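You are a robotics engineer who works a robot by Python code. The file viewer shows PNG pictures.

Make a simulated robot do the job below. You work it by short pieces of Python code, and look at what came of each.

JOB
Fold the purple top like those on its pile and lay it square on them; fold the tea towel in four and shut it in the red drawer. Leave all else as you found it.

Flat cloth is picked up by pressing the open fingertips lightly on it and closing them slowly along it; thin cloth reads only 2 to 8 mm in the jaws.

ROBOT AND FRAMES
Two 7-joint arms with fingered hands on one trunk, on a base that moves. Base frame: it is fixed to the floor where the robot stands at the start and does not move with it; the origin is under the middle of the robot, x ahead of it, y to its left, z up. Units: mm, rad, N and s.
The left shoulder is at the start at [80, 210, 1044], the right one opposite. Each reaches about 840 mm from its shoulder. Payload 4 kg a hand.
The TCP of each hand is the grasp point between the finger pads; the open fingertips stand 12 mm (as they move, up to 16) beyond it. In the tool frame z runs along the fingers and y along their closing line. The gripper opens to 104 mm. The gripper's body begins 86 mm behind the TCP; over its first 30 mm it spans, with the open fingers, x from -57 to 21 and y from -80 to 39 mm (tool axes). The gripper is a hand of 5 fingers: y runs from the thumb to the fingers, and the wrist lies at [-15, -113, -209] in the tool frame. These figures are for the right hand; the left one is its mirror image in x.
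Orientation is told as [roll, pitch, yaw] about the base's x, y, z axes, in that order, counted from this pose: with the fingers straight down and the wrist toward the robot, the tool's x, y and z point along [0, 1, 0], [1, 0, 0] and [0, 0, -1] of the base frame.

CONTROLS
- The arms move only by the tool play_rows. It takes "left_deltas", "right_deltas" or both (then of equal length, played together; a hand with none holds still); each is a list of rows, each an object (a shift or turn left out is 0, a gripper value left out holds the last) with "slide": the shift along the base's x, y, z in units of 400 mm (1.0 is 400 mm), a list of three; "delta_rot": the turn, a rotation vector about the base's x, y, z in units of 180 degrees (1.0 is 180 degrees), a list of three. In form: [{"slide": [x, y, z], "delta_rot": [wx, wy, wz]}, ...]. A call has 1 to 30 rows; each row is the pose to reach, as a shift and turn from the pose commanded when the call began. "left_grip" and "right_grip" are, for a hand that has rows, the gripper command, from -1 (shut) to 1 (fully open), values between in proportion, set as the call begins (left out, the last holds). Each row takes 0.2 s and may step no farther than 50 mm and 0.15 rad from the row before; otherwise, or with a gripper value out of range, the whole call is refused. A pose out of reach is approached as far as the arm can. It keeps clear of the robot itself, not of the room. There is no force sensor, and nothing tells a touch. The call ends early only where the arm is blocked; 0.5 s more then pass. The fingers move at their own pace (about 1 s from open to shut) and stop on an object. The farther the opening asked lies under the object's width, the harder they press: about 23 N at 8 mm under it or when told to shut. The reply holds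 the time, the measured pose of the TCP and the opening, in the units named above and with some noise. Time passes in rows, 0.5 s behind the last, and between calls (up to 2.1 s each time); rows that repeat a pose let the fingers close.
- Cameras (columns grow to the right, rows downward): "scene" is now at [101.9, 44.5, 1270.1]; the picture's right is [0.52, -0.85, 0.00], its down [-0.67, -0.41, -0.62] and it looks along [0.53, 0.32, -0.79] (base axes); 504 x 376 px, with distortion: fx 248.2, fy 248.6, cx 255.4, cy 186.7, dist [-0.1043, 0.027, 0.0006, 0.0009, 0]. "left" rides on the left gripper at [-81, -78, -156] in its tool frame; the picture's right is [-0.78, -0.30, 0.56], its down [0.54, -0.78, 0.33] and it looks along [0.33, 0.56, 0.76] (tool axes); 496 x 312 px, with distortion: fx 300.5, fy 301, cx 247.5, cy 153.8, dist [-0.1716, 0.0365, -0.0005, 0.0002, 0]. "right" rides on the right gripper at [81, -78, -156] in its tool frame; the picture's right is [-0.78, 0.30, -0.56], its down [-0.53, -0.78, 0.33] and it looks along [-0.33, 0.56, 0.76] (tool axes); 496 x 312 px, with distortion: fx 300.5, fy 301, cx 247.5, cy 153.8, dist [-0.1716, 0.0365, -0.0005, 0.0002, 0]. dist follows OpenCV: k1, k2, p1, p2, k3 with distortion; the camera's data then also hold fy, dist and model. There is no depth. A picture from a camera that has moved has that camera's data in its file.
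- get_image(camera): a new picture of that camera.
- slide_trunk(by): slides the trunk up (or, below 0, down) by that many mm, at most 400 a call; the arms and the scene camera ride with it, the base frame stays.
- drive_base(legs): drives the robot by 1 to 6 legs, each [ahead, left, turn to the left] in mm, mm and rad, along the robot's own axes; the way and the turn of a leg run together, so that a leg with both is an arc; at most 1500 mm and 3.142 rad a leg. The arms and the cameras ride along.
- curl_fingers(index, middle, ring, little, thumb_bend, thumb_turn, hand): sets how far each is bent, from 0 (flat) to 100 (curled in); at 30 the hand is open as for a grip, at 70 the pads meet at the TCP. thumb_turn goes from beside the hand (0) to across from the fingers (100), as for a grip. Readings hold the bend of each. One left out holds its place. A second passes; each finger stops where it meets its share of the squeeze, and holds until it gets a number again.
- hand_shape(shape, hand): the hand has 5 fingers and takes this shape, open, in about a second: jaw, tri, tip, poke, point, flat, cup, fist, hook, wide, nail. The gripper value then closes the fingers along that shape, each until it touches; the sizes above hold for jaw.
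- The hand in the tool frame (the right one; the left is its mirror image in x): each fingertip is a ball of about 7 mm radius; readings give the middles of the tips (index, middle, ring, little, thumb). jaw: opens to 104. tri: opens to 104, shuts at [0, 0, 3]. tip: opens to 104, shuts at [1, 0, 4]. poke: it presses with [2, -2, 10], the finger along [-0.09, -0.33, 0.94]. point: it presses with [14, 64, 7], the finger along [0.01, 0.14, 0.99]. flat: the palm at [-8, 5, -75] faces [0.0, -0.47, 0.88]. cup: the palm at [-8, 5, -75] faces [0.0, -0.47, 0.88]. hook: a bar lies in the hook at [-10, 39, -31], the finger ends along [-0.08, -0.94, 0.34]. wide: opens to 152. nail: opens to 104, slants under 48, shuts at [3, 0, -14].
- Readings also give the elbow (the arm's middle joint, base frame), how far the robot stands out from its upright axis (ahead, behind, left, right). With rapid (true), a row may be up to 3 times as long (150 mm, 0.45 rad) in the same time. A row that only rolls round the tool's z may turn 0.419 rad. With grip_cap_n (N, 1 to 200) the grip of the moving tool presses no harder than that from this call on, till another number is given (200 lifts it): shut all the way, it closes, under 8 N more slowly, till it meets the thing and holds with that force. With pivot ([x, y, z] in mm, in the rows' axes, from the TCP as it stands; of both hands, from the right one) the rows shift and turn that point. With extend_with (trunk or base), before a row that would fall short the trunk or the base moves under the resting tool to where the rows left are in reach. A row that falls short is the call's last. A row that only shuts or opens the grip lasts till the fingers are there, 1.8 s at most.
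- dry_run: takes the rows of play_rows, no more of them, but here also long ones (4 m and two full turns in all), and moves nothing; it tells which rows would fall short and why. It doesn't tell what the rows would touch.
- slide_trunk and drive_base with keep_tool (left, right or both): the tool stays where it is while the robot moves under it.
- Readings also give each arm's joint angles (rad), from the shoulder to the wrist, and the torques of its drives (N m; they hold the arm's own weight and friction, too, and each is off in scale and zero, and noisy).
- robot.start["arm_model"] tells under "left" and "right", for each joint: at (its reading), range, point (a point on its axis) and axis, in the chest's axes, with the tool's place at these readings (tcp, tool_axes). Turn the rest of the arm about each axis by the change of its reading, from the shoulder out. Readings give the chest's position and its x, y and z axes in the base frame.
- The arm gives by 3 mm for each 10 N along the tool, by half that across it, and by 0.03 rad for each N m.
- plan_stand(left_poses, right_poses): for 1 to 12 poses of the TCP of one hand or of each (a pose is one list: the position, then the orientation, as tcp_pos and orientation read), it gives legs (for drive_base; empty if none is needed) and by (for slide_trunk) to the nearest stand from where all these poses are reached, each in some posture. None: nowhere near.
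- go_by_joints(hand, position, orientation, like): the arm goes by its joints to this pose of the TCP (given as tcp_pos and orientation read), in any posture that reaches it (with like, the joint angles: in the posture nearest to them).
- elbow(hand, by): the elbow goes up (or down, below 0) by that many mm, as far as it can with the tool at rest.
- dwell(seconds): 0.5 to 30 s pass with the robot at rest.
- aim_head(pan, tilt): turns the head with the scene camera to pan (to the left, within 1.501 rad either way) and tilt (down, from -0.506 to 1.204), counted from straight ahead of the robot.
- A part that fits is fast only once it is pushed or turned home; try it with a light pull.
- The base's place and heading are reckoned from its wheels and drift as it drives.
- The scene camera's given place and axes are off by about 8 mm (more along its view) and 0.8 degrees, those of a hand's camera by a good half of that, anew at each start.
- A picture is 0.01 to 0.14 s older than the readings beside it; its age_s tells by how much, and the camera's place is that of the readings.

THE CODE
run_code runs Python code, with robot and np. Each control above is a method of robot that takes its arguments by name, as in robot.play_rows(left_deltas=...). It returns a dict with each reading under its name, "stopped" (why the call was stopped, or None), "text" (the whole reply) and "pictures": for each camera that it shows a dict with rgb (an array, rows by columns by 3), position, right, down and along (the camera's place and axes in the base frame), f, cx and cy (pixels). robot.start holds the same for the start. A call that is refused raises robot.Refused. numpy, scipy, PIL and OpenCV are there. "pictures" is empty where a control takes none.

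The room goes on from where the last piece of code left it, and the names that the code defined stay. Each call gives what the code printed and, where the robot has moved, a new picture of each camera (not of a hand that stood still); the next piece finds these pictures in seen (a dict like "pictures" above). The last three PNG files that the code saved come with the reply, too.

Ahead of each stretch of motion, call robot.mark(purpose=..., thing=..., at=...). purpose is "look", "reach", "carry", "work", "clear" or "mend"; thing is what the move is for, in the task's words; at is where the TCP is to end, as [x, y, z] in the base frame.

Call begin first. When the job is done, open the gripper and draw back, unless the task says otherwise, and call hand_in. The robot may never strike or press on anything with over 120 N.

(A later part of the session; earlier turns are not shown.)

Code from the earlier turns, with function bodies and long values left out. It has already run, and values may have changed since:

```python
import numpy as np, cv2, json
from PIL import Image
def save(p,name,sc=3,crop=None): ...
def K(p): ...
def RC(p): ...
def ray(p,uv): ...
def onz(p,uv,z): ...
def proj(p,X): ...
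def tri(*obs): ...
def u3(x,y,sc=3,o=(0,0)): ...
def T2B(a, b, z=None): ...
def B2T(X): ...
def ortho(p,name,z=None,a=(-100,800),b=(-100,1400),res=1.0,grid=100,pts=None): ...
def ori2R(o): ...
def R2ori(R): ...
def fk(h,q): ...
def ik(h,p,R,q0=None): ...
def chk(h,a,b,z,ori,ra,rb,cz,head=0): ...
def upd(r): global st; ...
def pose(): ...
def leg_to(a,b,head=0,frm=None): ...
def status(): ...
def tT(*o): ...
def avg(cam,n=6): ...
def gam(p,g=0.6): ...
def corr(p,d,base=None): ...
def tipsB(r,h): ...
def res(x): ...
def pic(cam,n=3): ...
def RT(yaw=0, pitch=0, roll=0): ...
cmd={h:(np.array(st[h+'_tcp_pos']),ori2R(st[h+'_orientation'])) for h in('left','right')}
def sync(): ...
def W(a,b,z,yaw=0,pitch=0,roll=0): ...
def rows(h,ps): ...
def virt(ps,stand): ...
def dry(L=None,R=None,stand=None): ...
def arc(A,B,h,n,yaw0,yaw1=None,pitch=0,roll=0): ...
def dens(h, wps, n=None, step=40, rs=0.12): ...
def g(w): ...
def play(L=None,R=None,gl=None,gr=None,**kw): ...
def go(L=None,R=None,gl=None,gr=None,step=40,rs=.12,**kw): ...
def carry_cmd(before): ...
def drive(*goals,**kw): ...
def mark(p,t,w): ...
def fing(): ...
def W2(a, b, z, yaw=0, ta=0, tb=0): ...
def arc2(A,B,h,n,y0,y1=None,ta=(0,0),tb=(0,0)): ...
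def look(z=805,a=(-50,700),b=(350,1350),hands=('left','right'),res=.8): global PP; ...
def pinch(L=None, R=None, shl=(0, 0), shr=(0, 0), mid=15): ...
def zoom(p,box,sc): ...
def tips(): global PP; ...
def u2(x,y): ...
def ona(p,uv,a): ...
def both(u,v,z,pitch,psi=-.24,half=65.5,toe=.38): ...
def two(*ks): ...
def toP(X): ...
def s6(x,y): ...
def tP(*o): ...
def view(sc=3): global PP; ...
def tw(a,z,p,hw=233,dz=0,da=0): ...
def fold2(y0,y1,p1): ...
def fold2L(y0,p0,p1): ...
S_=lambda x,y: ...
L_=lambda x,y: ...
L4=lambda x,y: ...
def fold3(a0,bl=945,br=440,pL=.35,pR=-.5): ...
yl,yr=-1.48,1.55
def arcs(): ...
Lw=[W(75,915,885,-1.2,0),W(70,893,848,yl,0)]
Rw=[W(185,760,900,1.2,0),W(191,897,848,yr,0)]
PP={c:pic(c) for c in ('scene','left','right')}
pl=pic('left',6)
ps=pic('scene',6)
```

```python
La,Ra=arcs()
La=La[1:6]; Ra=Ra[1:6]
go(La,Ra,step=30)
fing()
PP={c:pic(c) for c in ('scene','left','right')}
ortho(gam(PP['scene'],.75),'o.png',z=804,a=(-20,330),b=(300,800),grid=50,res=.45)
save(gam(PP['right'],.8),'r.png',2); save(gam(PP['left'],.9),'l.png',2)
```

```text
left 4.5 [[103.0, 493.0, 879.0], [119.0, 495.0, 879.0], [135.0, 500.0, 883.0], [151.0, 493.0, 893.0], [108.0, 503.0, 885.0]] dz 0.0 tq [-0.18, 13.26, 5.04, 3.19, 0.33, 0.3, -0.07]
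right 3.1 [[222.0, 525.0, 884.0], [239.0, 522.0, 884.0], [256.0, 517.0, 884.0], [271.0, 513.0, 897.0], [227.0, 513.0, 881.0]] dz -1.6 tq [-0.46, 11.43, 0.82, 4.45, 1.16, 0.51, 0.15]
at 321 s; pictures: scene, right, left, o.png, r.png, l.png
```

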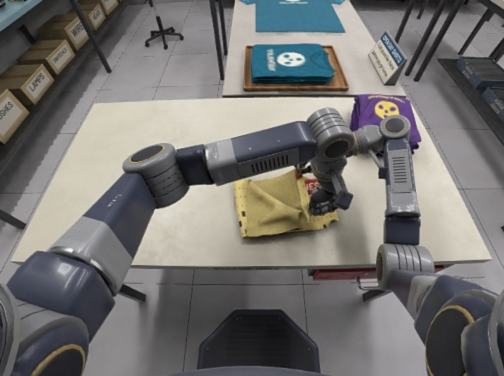

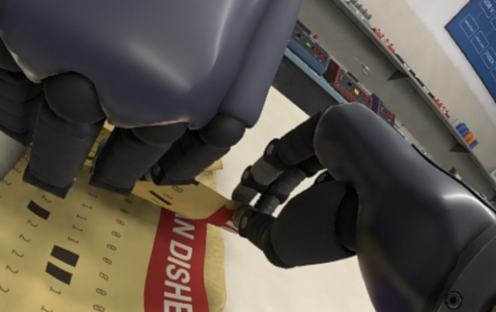

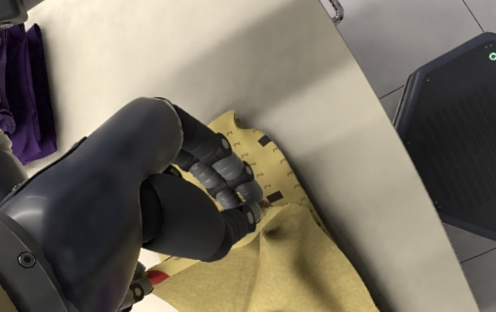

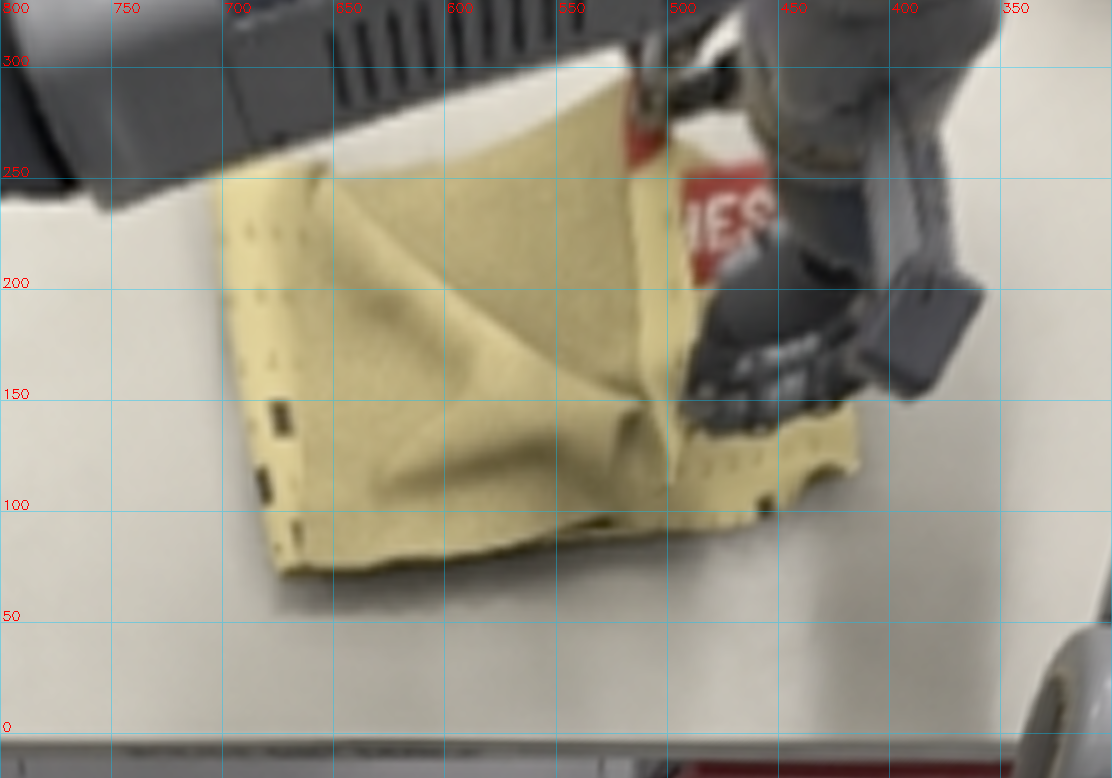

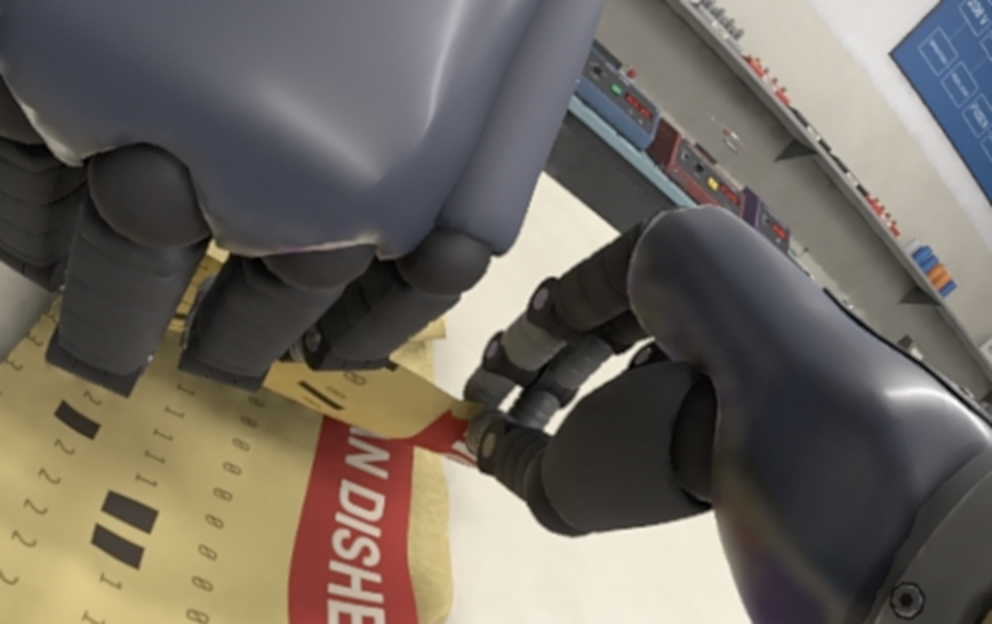

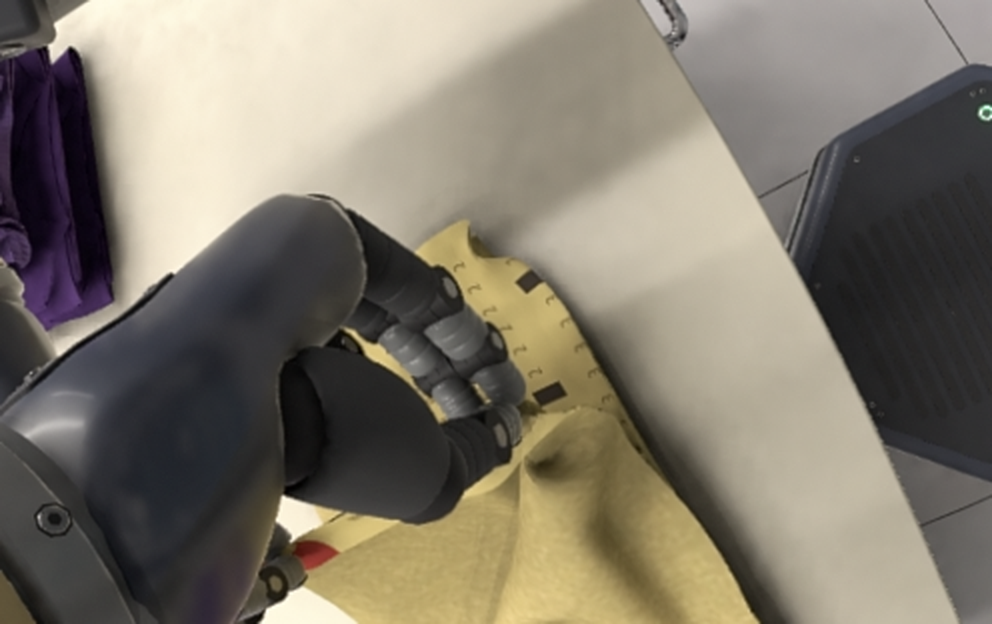

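```python
go([W(109,476,850,yl,.45),W(110,464,826,yl,.4)],[W(230,488,850,yr,-.5),W(232,474,826,yr,-.45)],step=18)
fing()
PP={c:pic(c) for c in ('scene','left','right')}
ortho(gam(PP['scene'],.75),'o.png',z=806,a=(-20,330),b=(300,800),grid=50,res=.45)
save(gam(PP['right'],.8),'r.png',2); save(gam(PP['left'],.9),'l.png',2)
```

```text
left 4.4 [[105.0, 459.0, 821.0], [122.0, 460.0, 820.0], [138.0, 465.0, 824.0], [155.0, 459.0, 835.0], [111.0, 468.0, 826.0]] dz -0.2 tq [-0.53, 12.95, 4.44, 3.69, 0.53, 0.23, -0.01]
right 3.1 [[225.0, 485.0, 827.0], [243.0, 482.0, 827.0], [260.0, 477.0, 827.0], [275.0, 474.0, 840.0], [231.0, 473.0, 824.0]] dz 0.3 tq [0.0, 11.09, 1.11, 4.99, 1.13, 0.38, 0.1]
at 323 s; pictures: scene, right, left, o.png, r.png, l.png
```

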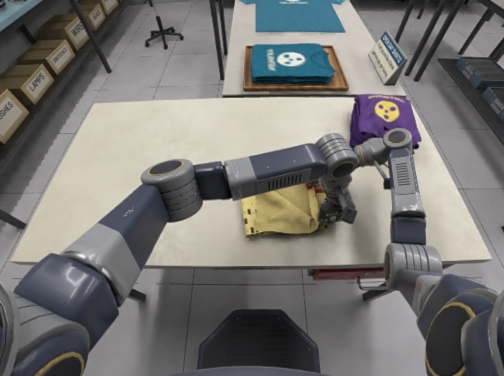

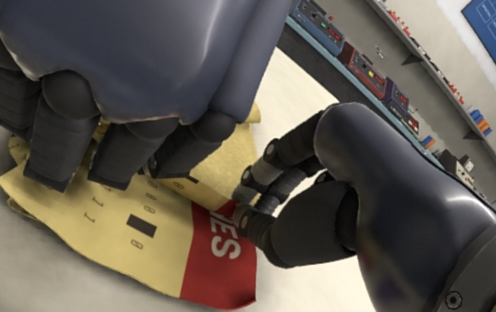

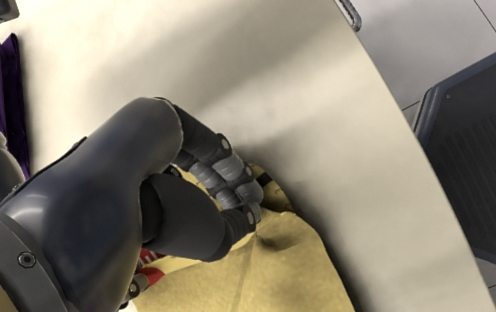

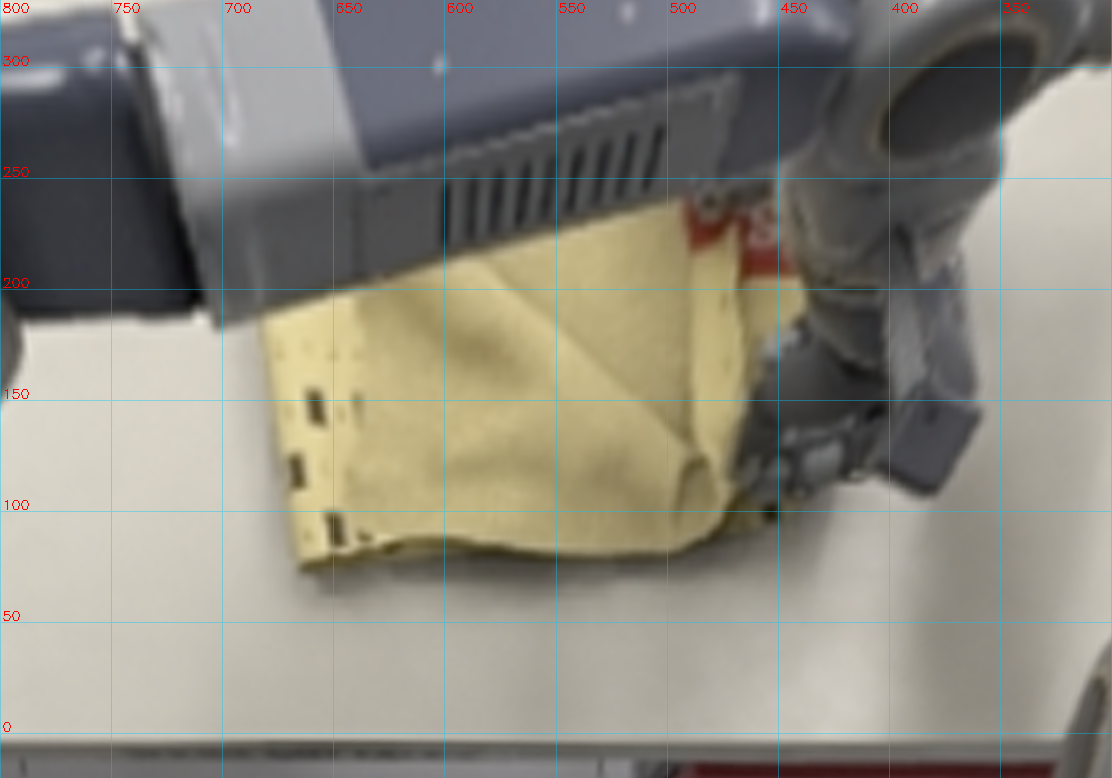

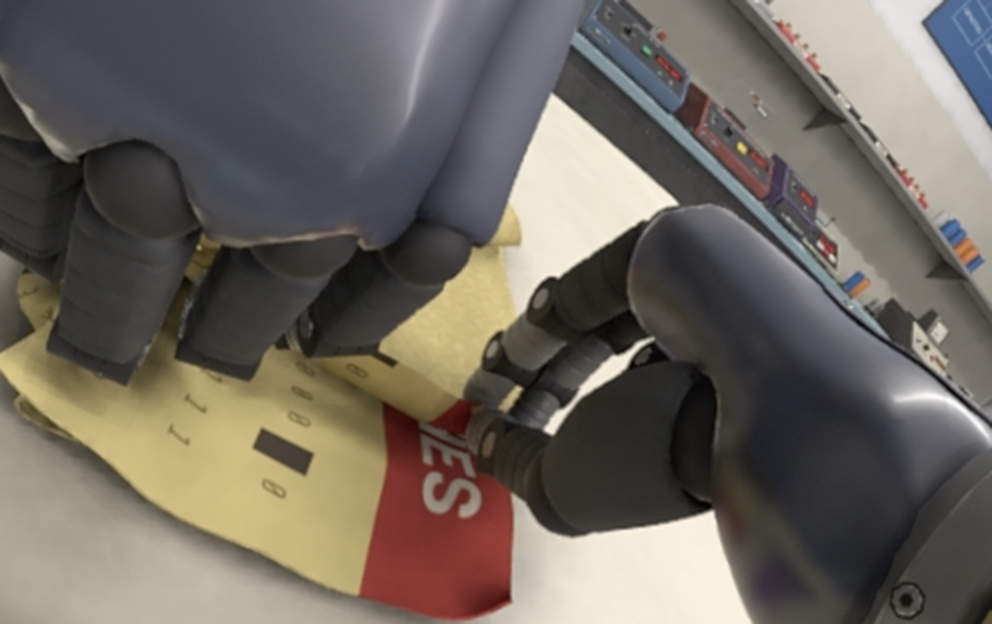

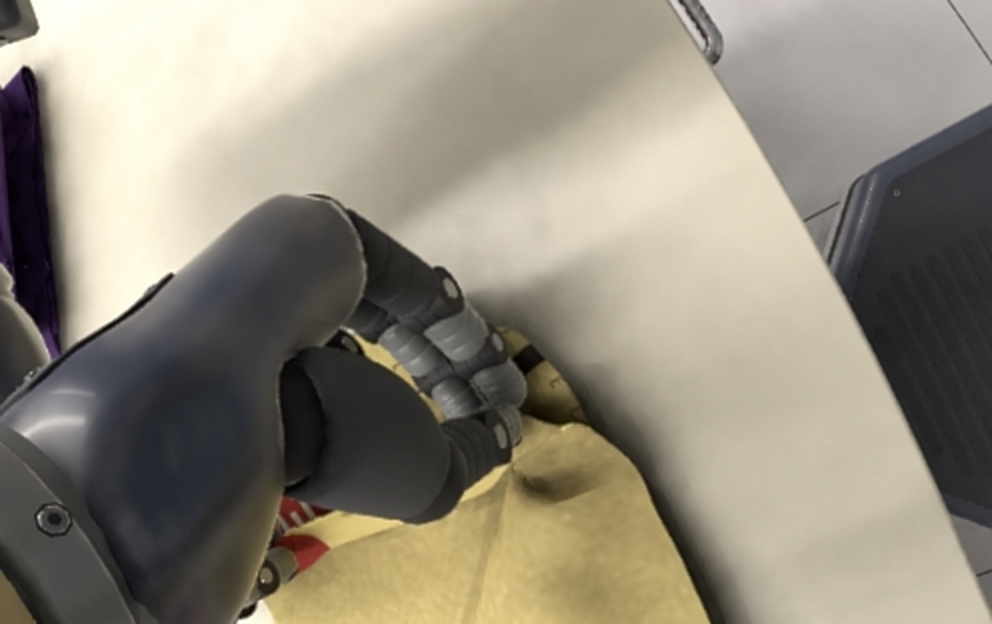

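```python
go([W(110,461,826,yl,.35)],[W(233,462,824,yr,-.4)],step=8)
mark('clear','tea towel',W(60,640,960))
play([W(110,460,826,yl,.3)]*2,[W(233,460,826,yr,-.35)]*2,gl=28,gr=28)
go([W(110,450,850,yl,.2),W(105,470,905,-1.4,.1),W(80,640,950,-1.1,0),W(70,760,930,-.8,0)],[W(233,445,850,yr,-.3),W(225,425,905,1.45,-.2),W(190,390,945,1.2,-.1),W(170,380,945,1.1,-.1)],step=38,rs=.13)
PP={c:pic(c) for c in ('scene','left','right')}
ortho(gam(PP['scene'],.9),'o.png',z=806,a=(-20,330),b=(340,760),grid=50,res=.35)
save(gam(PP['right'],.9),'r.png',2); save(gam(PP['left'],1.0),'l.png',2)
```

```text
at 328 s; pictures: scene, right, left, o.png, r.png, l.png
```

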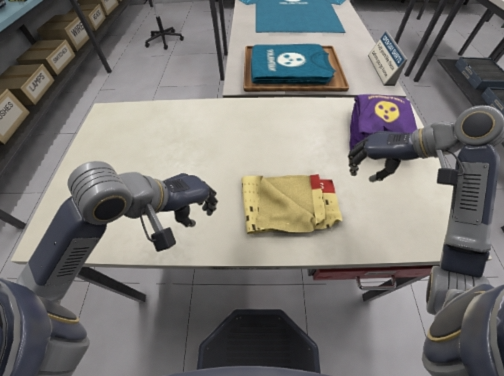

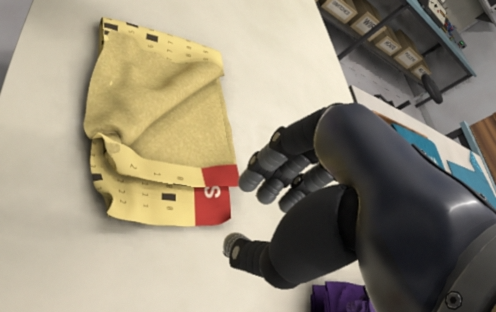

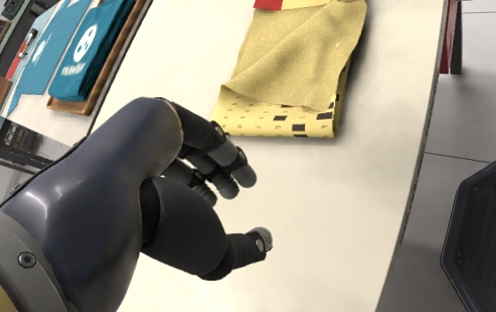

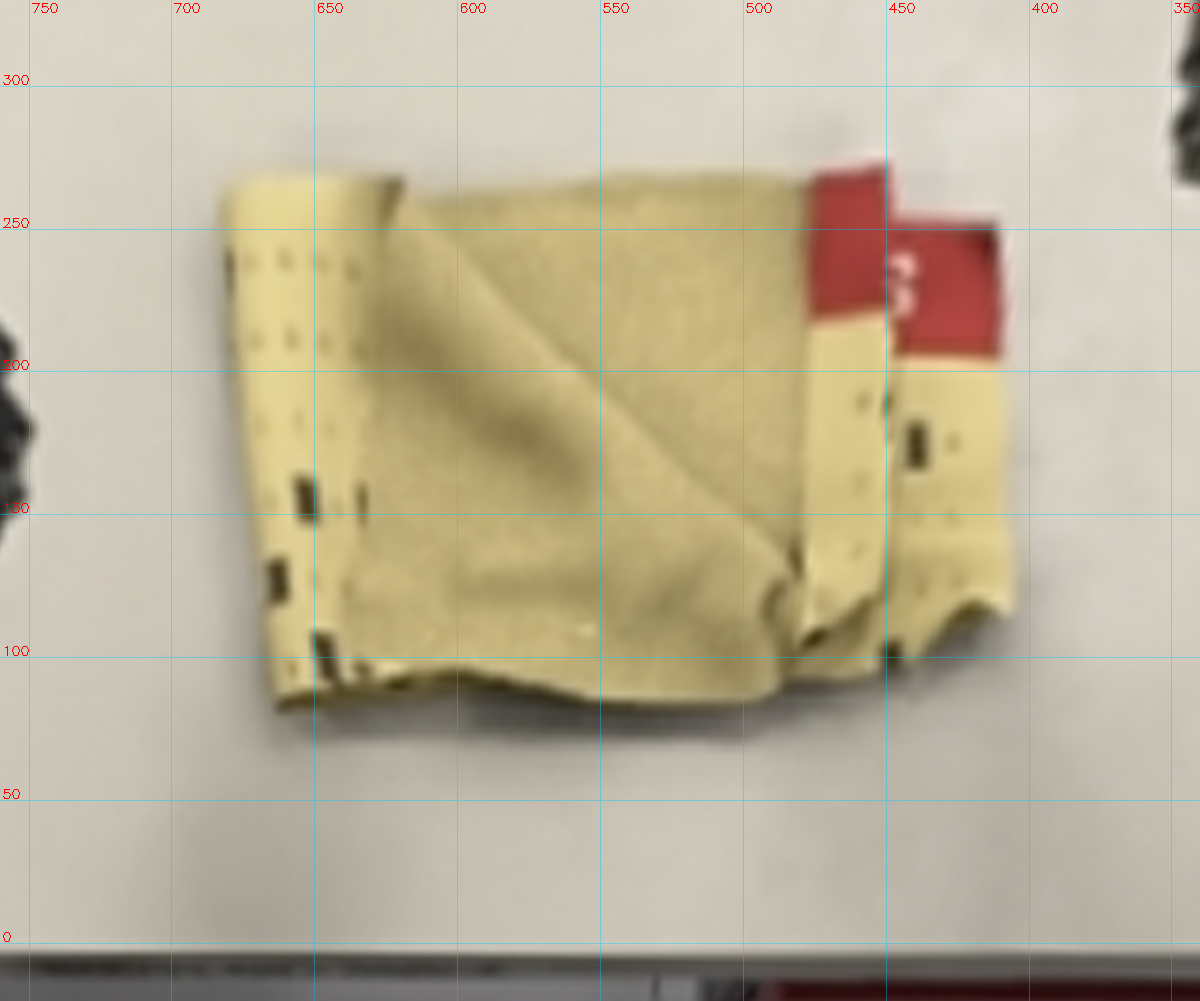

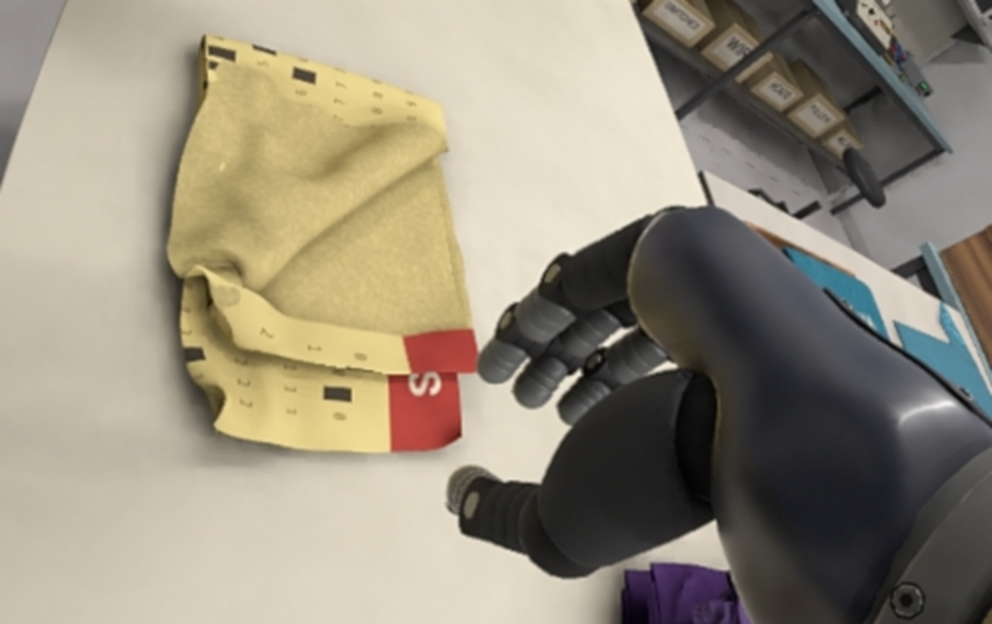

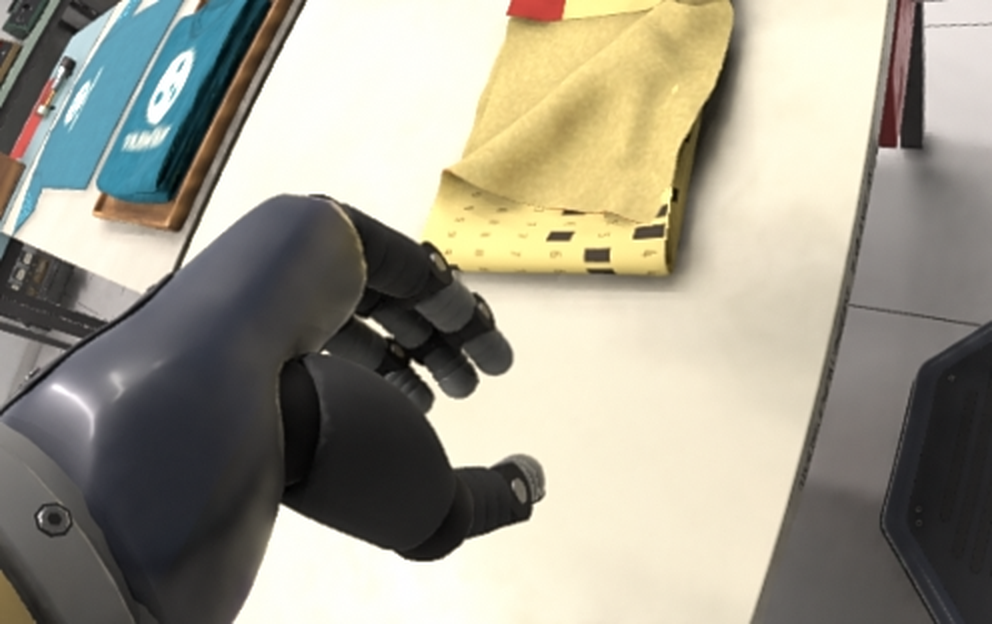

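```python
pl=pic('left',8); pr=pic('right',8)
a1=(gam(pl,1.0)['rgb']).astype(np.uint8)[0:150,200:380]; a2=(gam(pr,.9)['rgb']).astype(np.uint8)[5:235,70:250]
Image.fromarray(cv2.resize(a1,None,fx=6,fy=6,interpolation=cv2.INTER_CUBIC)).save('l.png')
Image.fromarray(cv2.resize(a2,None,fx=5,fy=5,interpolation=cv2.INTER_CUBIC)).save('r.png')
print('hem corner',tT((pl,u2(508,14)),(pr,u2(473,329))))
print('hem band',tT((pl,u2(562,20)),(pr,u2(405,337))))
print('punch',tT((pl,u2(561,236)),(pr,u2(304,76))))
print('punch2',tT((pl,u2(650,232)),(pr,u2(222,53))))
print('roll',tT((pl,u2(443,170)),(pr,u2(447,152))))
```

```text
hem corner (array([257.2, 478.6, 823.4]), array([0.2, 0.2]))
hem band (array([219.5, 475.6, 805.6]), array([0.1, 0.1]))
punch (array([150.5, 651.3, 815.4]), array([0.5, 0.5]))
punch2 (array([ 95.3, 644.5, 817.7]), array([0.5, 0.5]))
roll (array([254.7, 615.8, 825.3]), array([1.2, 1.2]))
at 328 s; pictures: l.png, r.png
```

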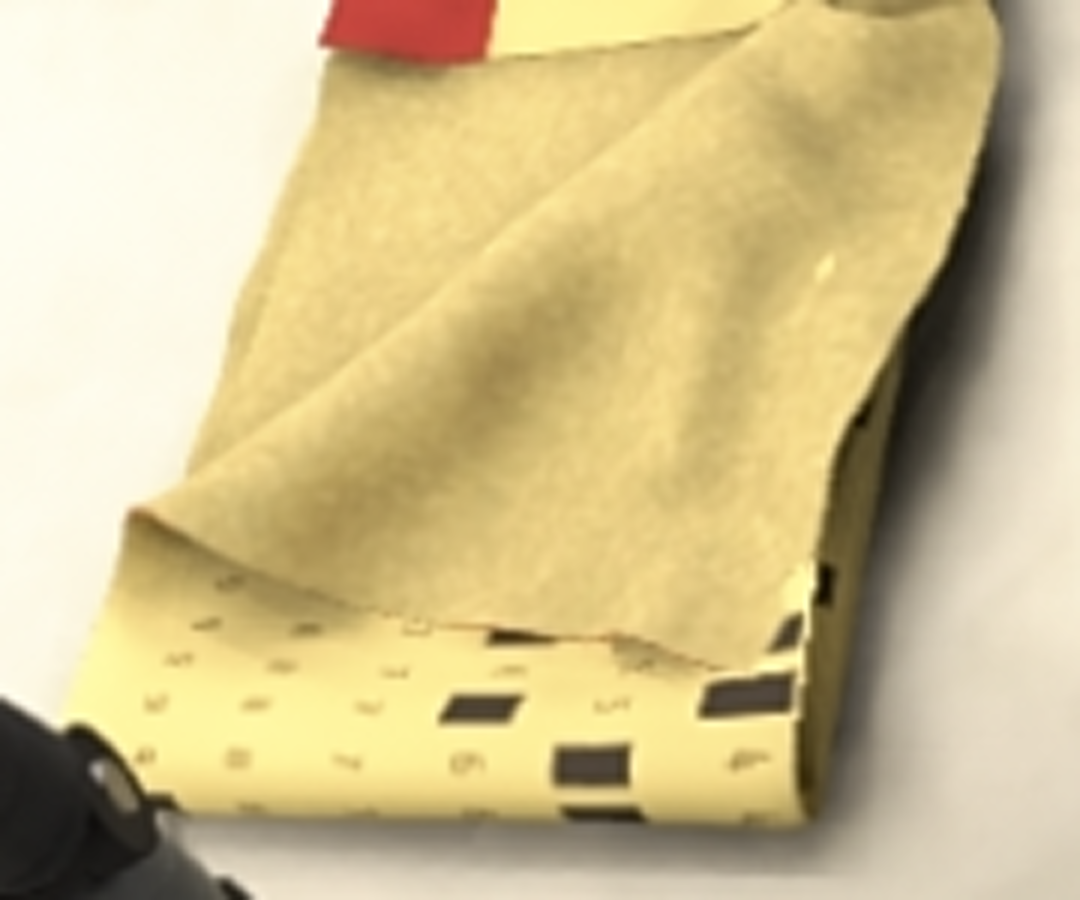

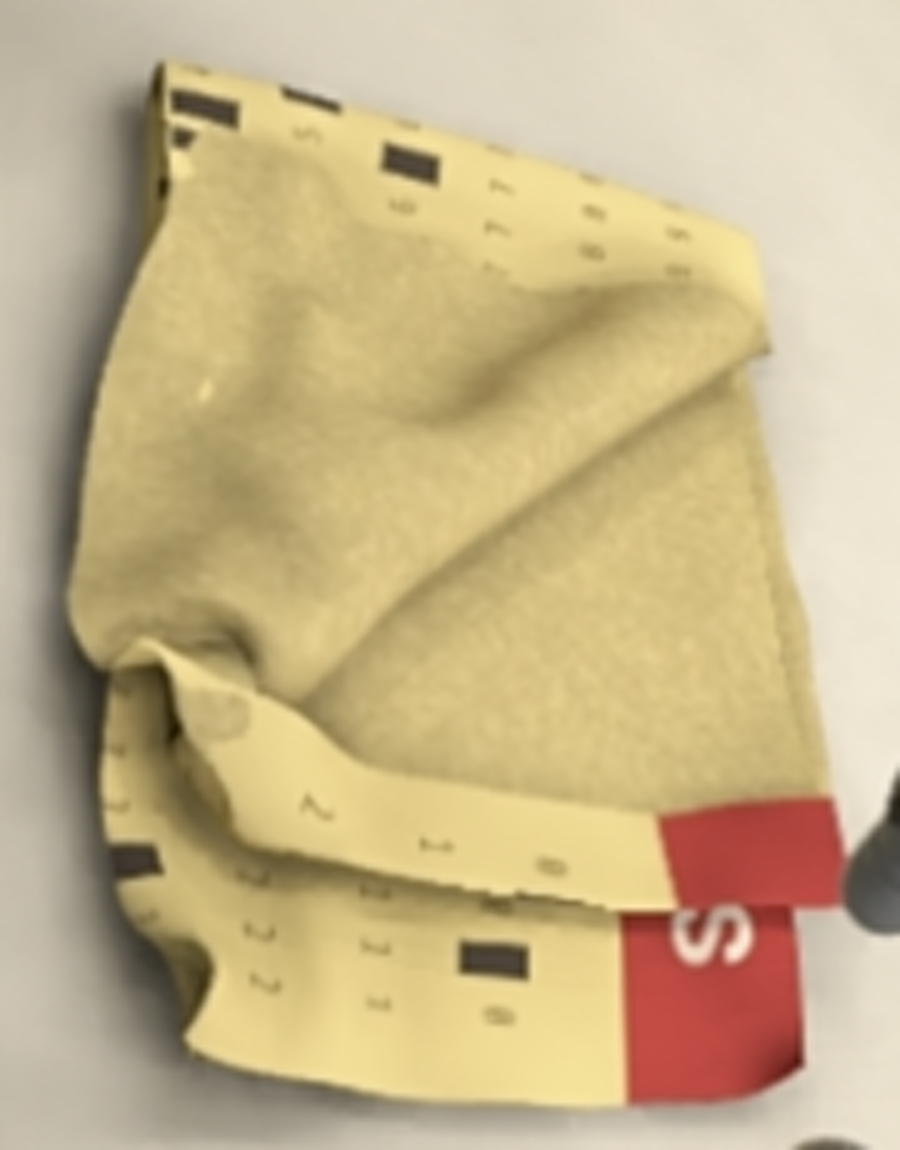

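```python
Ra=[W(215,450,900,1.4,.15),W(228,476,855,1.55,.3),W(228,476,828,1.55,.3)]
Rb=[W(228,430,827,1.55,.3),W(228,378,827,1.55,.3),W(222,362,850,1.5,.25),W(190,355,915,1.3,0)]
Lb=[W(80,720,920,-.85,0),W(100,670,895,-.9,0),W(115,630,870,-.9,0),W(122,615,855,-.9,0)]
t=dry([cmd['left']]*3+Lb,Ra+Rb); print(t[:300])
if t.startswith('every'):
    mark('mend','tea towel',Rb[1])
    go(None,Ra,gr=50,step=28); fing()
    go(Lb,Rb,gl=26,step=22)
    fing()
    PP={c:pic(c) for c in ('scene','left','right')}
    ortho(gam(PP['scene'],.9),'o.png',z=806,a=(-20,330),b=(340,760),grid=50,res=.35)
    save(gam(PP['right'],.9),'r.png',2); save(gam(PP['left'],1.0),'l.png',3)
```

```text
every row is in reach
left fingertips at the last pose, as now bent (base frame): [[508.0, 680.0, 851.0], [517.0, 694.0, 851.0], [528.0, 708.0, 855.0], [537.0, 719.0, 868.0], [476.0, 710.0, 852.0]]
right fingertips at the last pose, as now bent (base frame): [[627.0, 488.0, 911.0], [644.0, 488.0, 91
left 27.4 [[80.0, 741.0, 926.0], [92.0, 754.0, 926.0], [105.0, 764.0, 930.0], [116.0, 774.0, 943.0], [54.0, 776.0, 927.0]] dz -0.3 tq [0.01, 5.37, 3.14, 3.18, 0.01, 0.87, -0.1]
right 48.3 [[224.0, 506.0, 813.0], [241.0, 506.0, 814.0], [257.0, 508.0, 816.0], [272.0, 512.0, 828.0], [229.0, 446.0, 833.0]] dz -1.8 tq [-0.41, 11.45, 2.47, 3.06, 0.49, 0.24, 0.14]
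left 25.7 [[132.0, 596.0, 850.0], [146.0, 607.0, 850.0], [159.0, 617.0, 853.0], [172.0, 625.0, 867.0], [110.0, 632.0, 851.0]] dz -1.3 tq [0.05, 7.02, 4.0, 4.68, -0.12, 0.84, -0.1]
right 48.4 [[193.0, 388.0, 910.0], [209.0, 384.0, 911.0], [225.0, 381.0, 914.0], [240.0, 377.0, 926.0], [182.0, 325.0, 911.0]] dz -1.0 tq [-0.18, 9.48, 1.6, 3.48, 0.57, 0.53, 0.06]
at 334 s; pictures: scene, right, left, o.png, r.png, l.png
```

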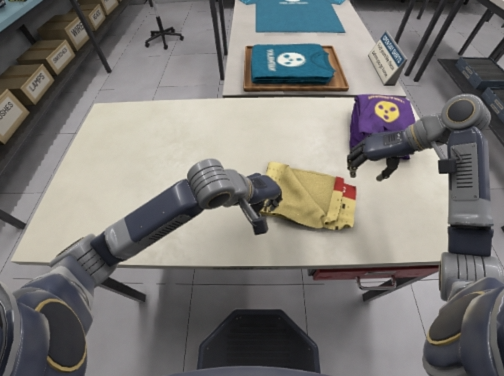

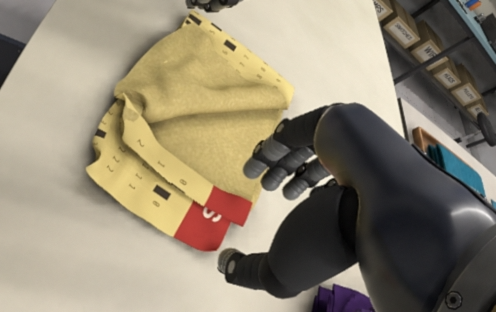

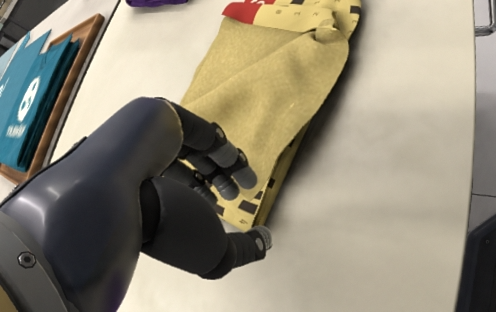

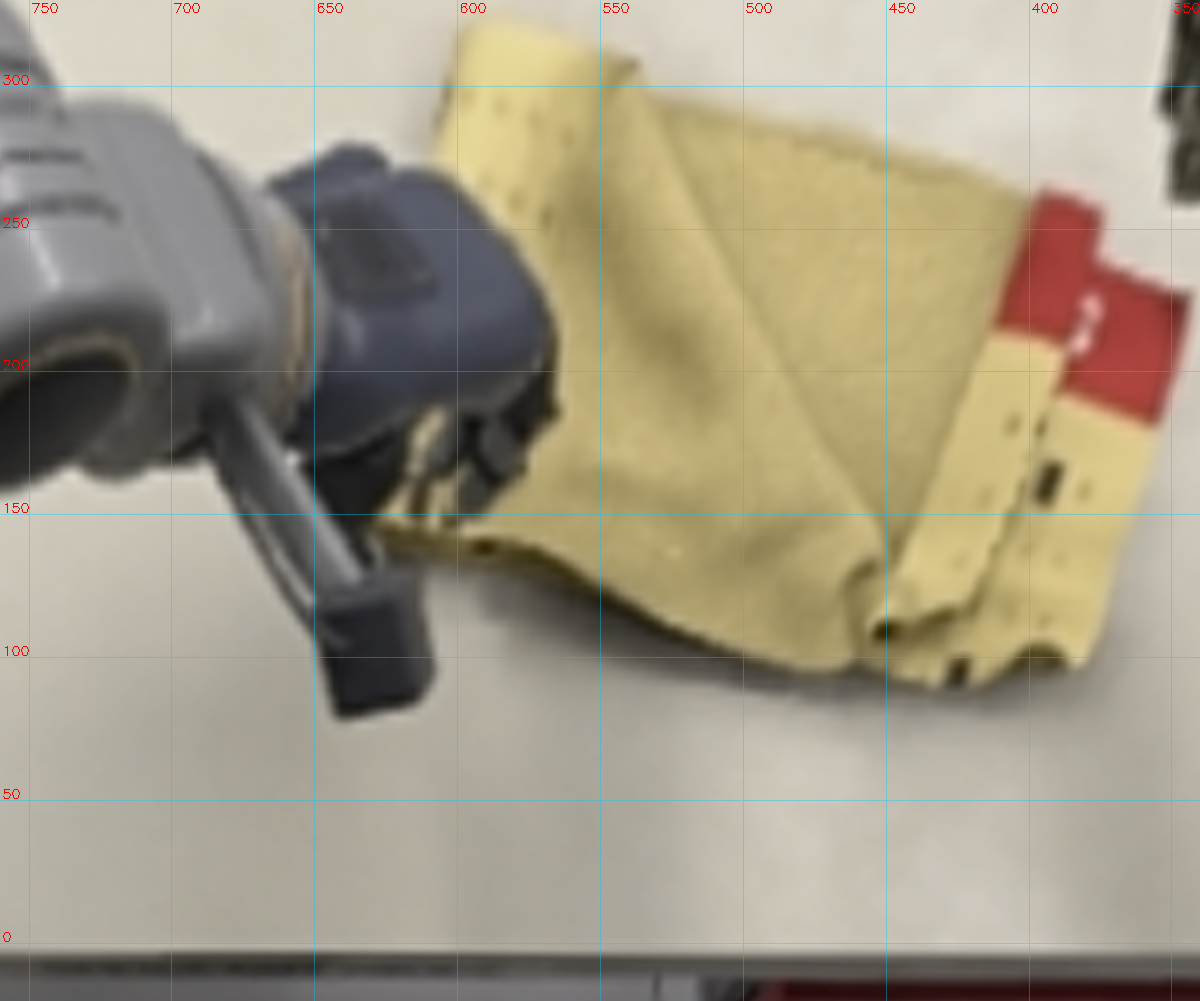

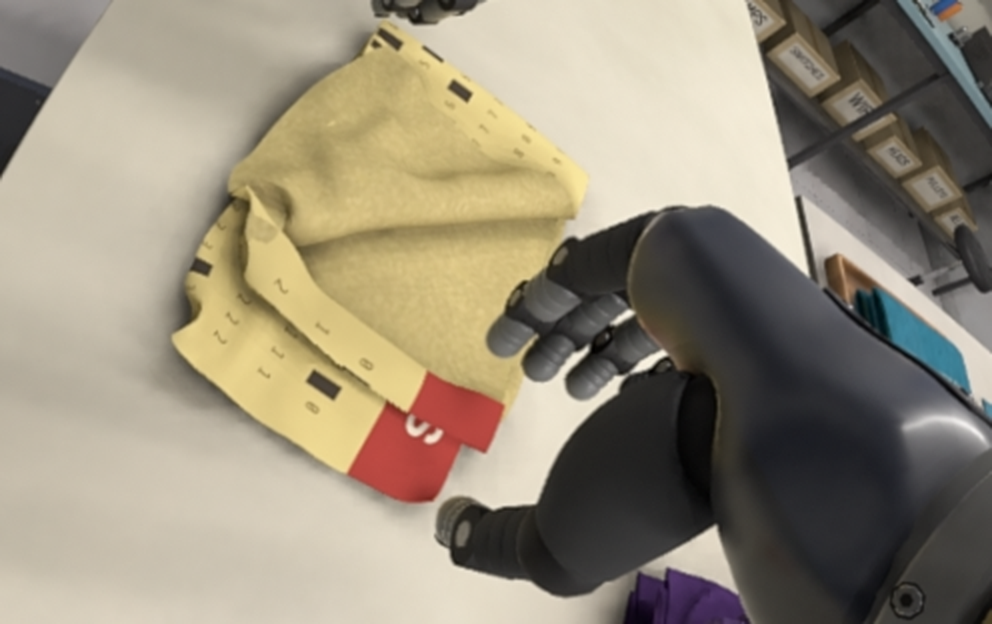

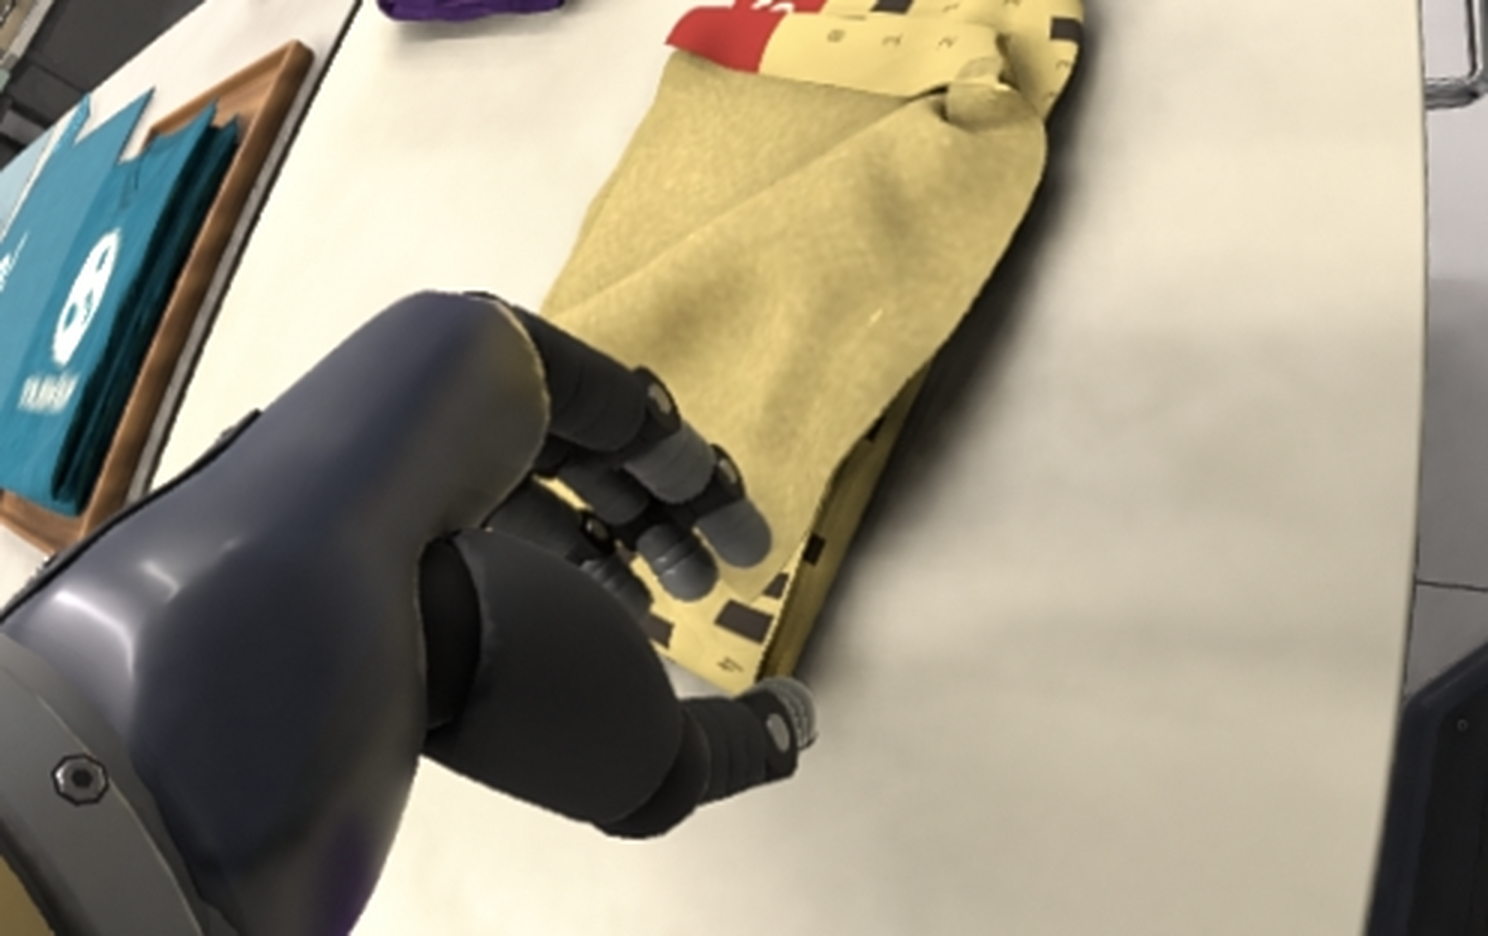

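```python
pl=pic('left',8); pr=pic('right',8); ps=pic('scene',8)
a1=(gam(pl,1.0)['rgb']).astype(np.uint8)[0:70,205:375]; a2=(gam(pr,.9)['rgb']).astype(np.uint8)[80:260,75:270]
Image.fromarray(cv2.resize(a1,None,fx=8,fy=8,interpolation=cv2.INTER_CUBIC)).save('l.png')
Image.fromarray(cv2.resize(a2,None,fx=6,fy=6,interpolation=cv2.INTER_CUBIC)).save('r.png')
for n,l,r in [('corner',(667,43),(503,404)),('border',(757,72),(427,372)),('0',(836,36),(366,365)),('1',(893,41),(322,329)),('2',(947,43),(281,286)),('spot',(876,317),(337,123)),('punch',(745,620),(390,38)),('L3punch',(1065,29),(201,267)),('L1corner',(757,597),(386,52))]:
    print(n,tT((pl,u3(*l)),(pr,u2(*r))))
```

```text
corner (array([251.6, 401.4, 822.1]), array([1.1, 1.1]))
border (array([213.9, 412.6, 806.8]), array([1.4, 1.4]))
0 (array([180. , 405.6, 808.9]), array([1.2, 1.2]))
1 (array([154.4, 415.7, 810.6]), array([1., 1.]))
2 (array([130. , 427.2, 816.3]), array([1.2, 1.2]))
spot (array([131.6, 525.8, 821.1]), array([0.5, 0.5]))
punch (array([148.4, 611.7, 819.3]), array([0.6, 0.6]))
L3punch (array([ 94.1, 425.1, 811.6]), array([1.1, 1.1]))
L1corner (array([149.9, 604.6, 814.1]), array([0.9, 0.9]))
at 334 s; pictures: l.png, r.png
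```

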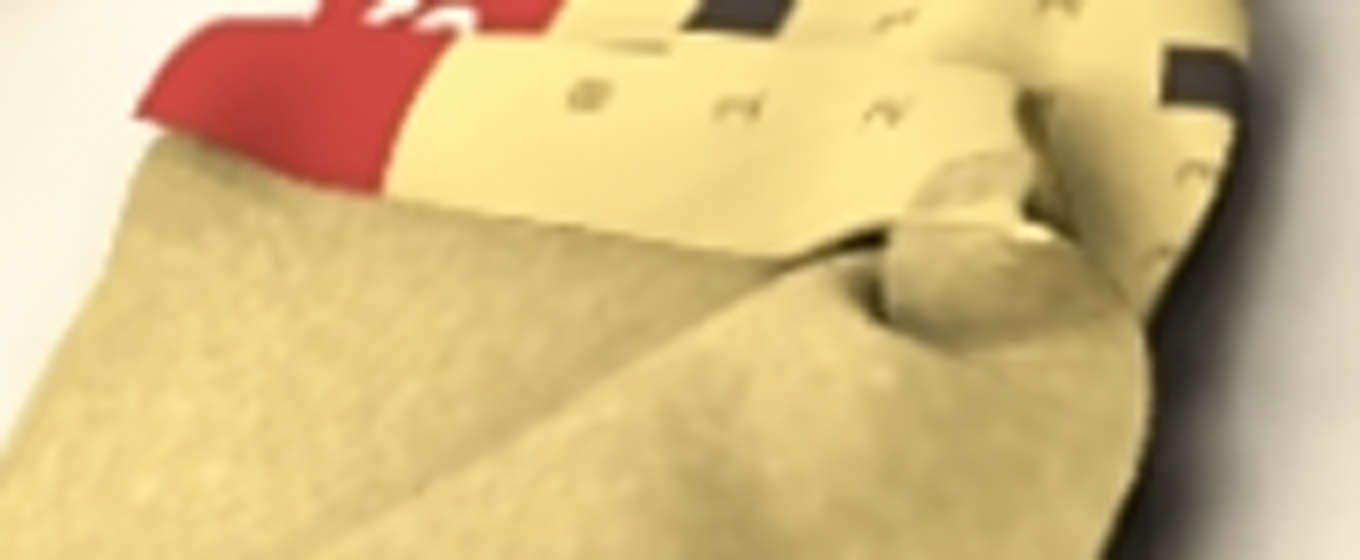

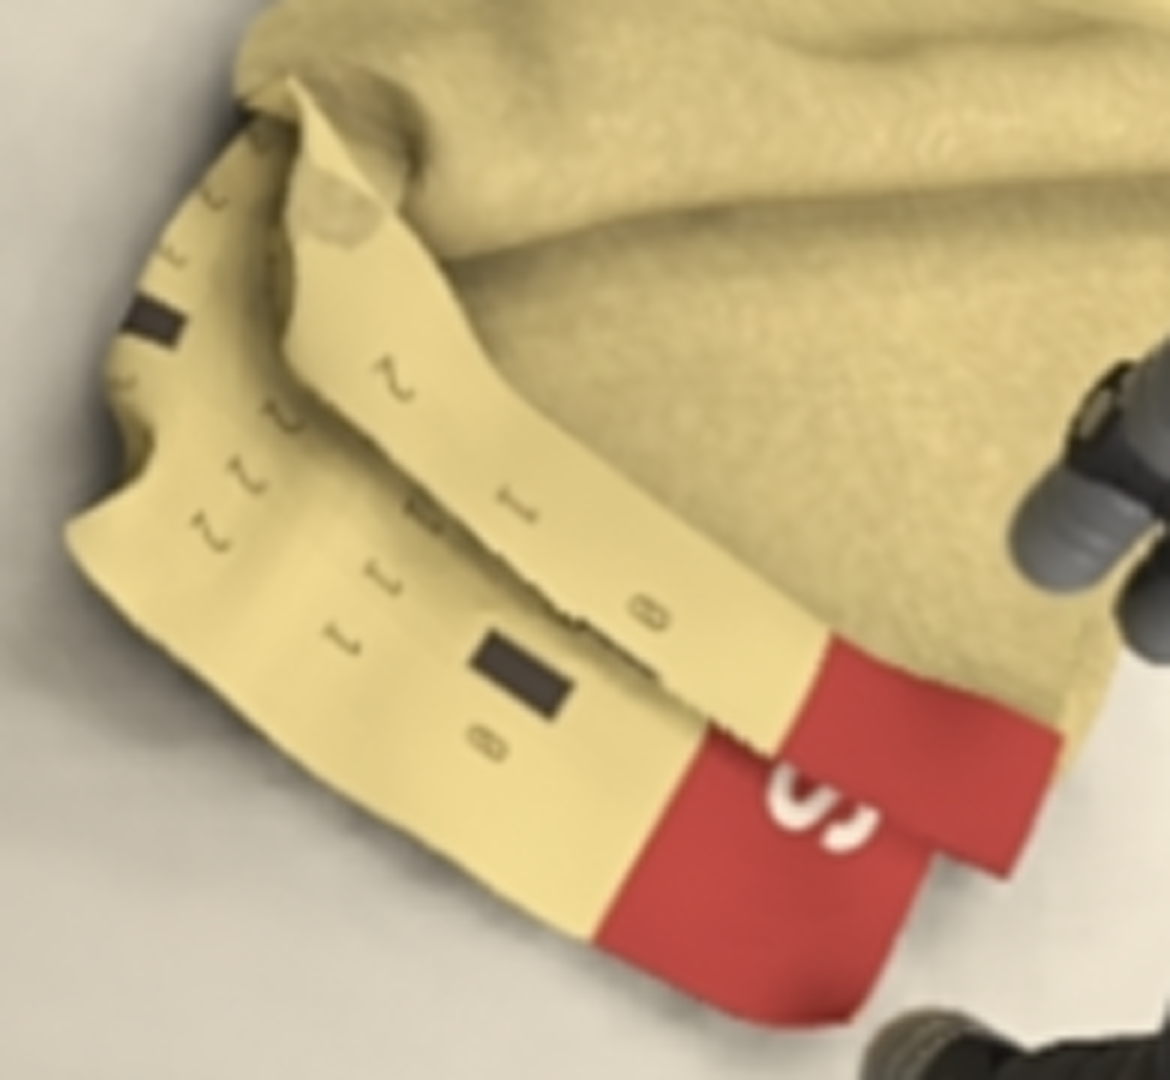

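```python
yR=1.3
Lw=[W(152,592,850,-1.09,0),W(161,583,828,-1.09,0),W(161,583,814,-1.09,0)]
Rw=[W(225,385,880,yR,.25),W(241,401,848,yR,.4),W(241,401,838,yR,.4)]
t=dry(Lw,Rw); print(t[:300])
if t.startswith('every'):
    mark('mend','tea towel',W(241,401,825))
    go(Lw,Rw,gl=26,gr=26,step=14)
    fing()
    pr=pic('right',6); pl=pic('left',6)
    save(gam(pr,.9),'r.png',3); save(gam(pl,1.0),'l.png',2)
```

```text
every row is in reach
left fingertips at the last pose, as now bent (base frame): [[550.0, 659.0, 810.0], [563.0, 670.0, 810.0], [575.0, 682.0, 814.0], [587.0, 692.0, 827.0], [526.0, 693.0, 811.0]]
right fingertips at the last pose, as now bent (base frame): [[662.0, 554.0, 822.0], [679.0, 554.0, 82
left 25.8 [[166.0, 564.0, 813.0], [180.0, 571.0, 812.0], [197.0, 579.0, 816.0], [210.0, 584.0, 830.0], [152.0, 603.0, 814.0]] dz 2.8 tq [-0.4, 7.74, 3.64, 3.41, 0.0, 0.49, -0.08]
right 25.7 [[241.0, 419.0, 826.0], [257.0, 415.0, 827.0], [274.0, 413.0, 829.0], [289.0, 414.0, 841.0], [236.0, 381.0, 843.0]] dz -0.3 tq [-0.03, 10.65, 2.53, 3.58, 0.23, 0.32, 0.09]
at 336 s; pictures: scene, right, left, r.png, l.png
```

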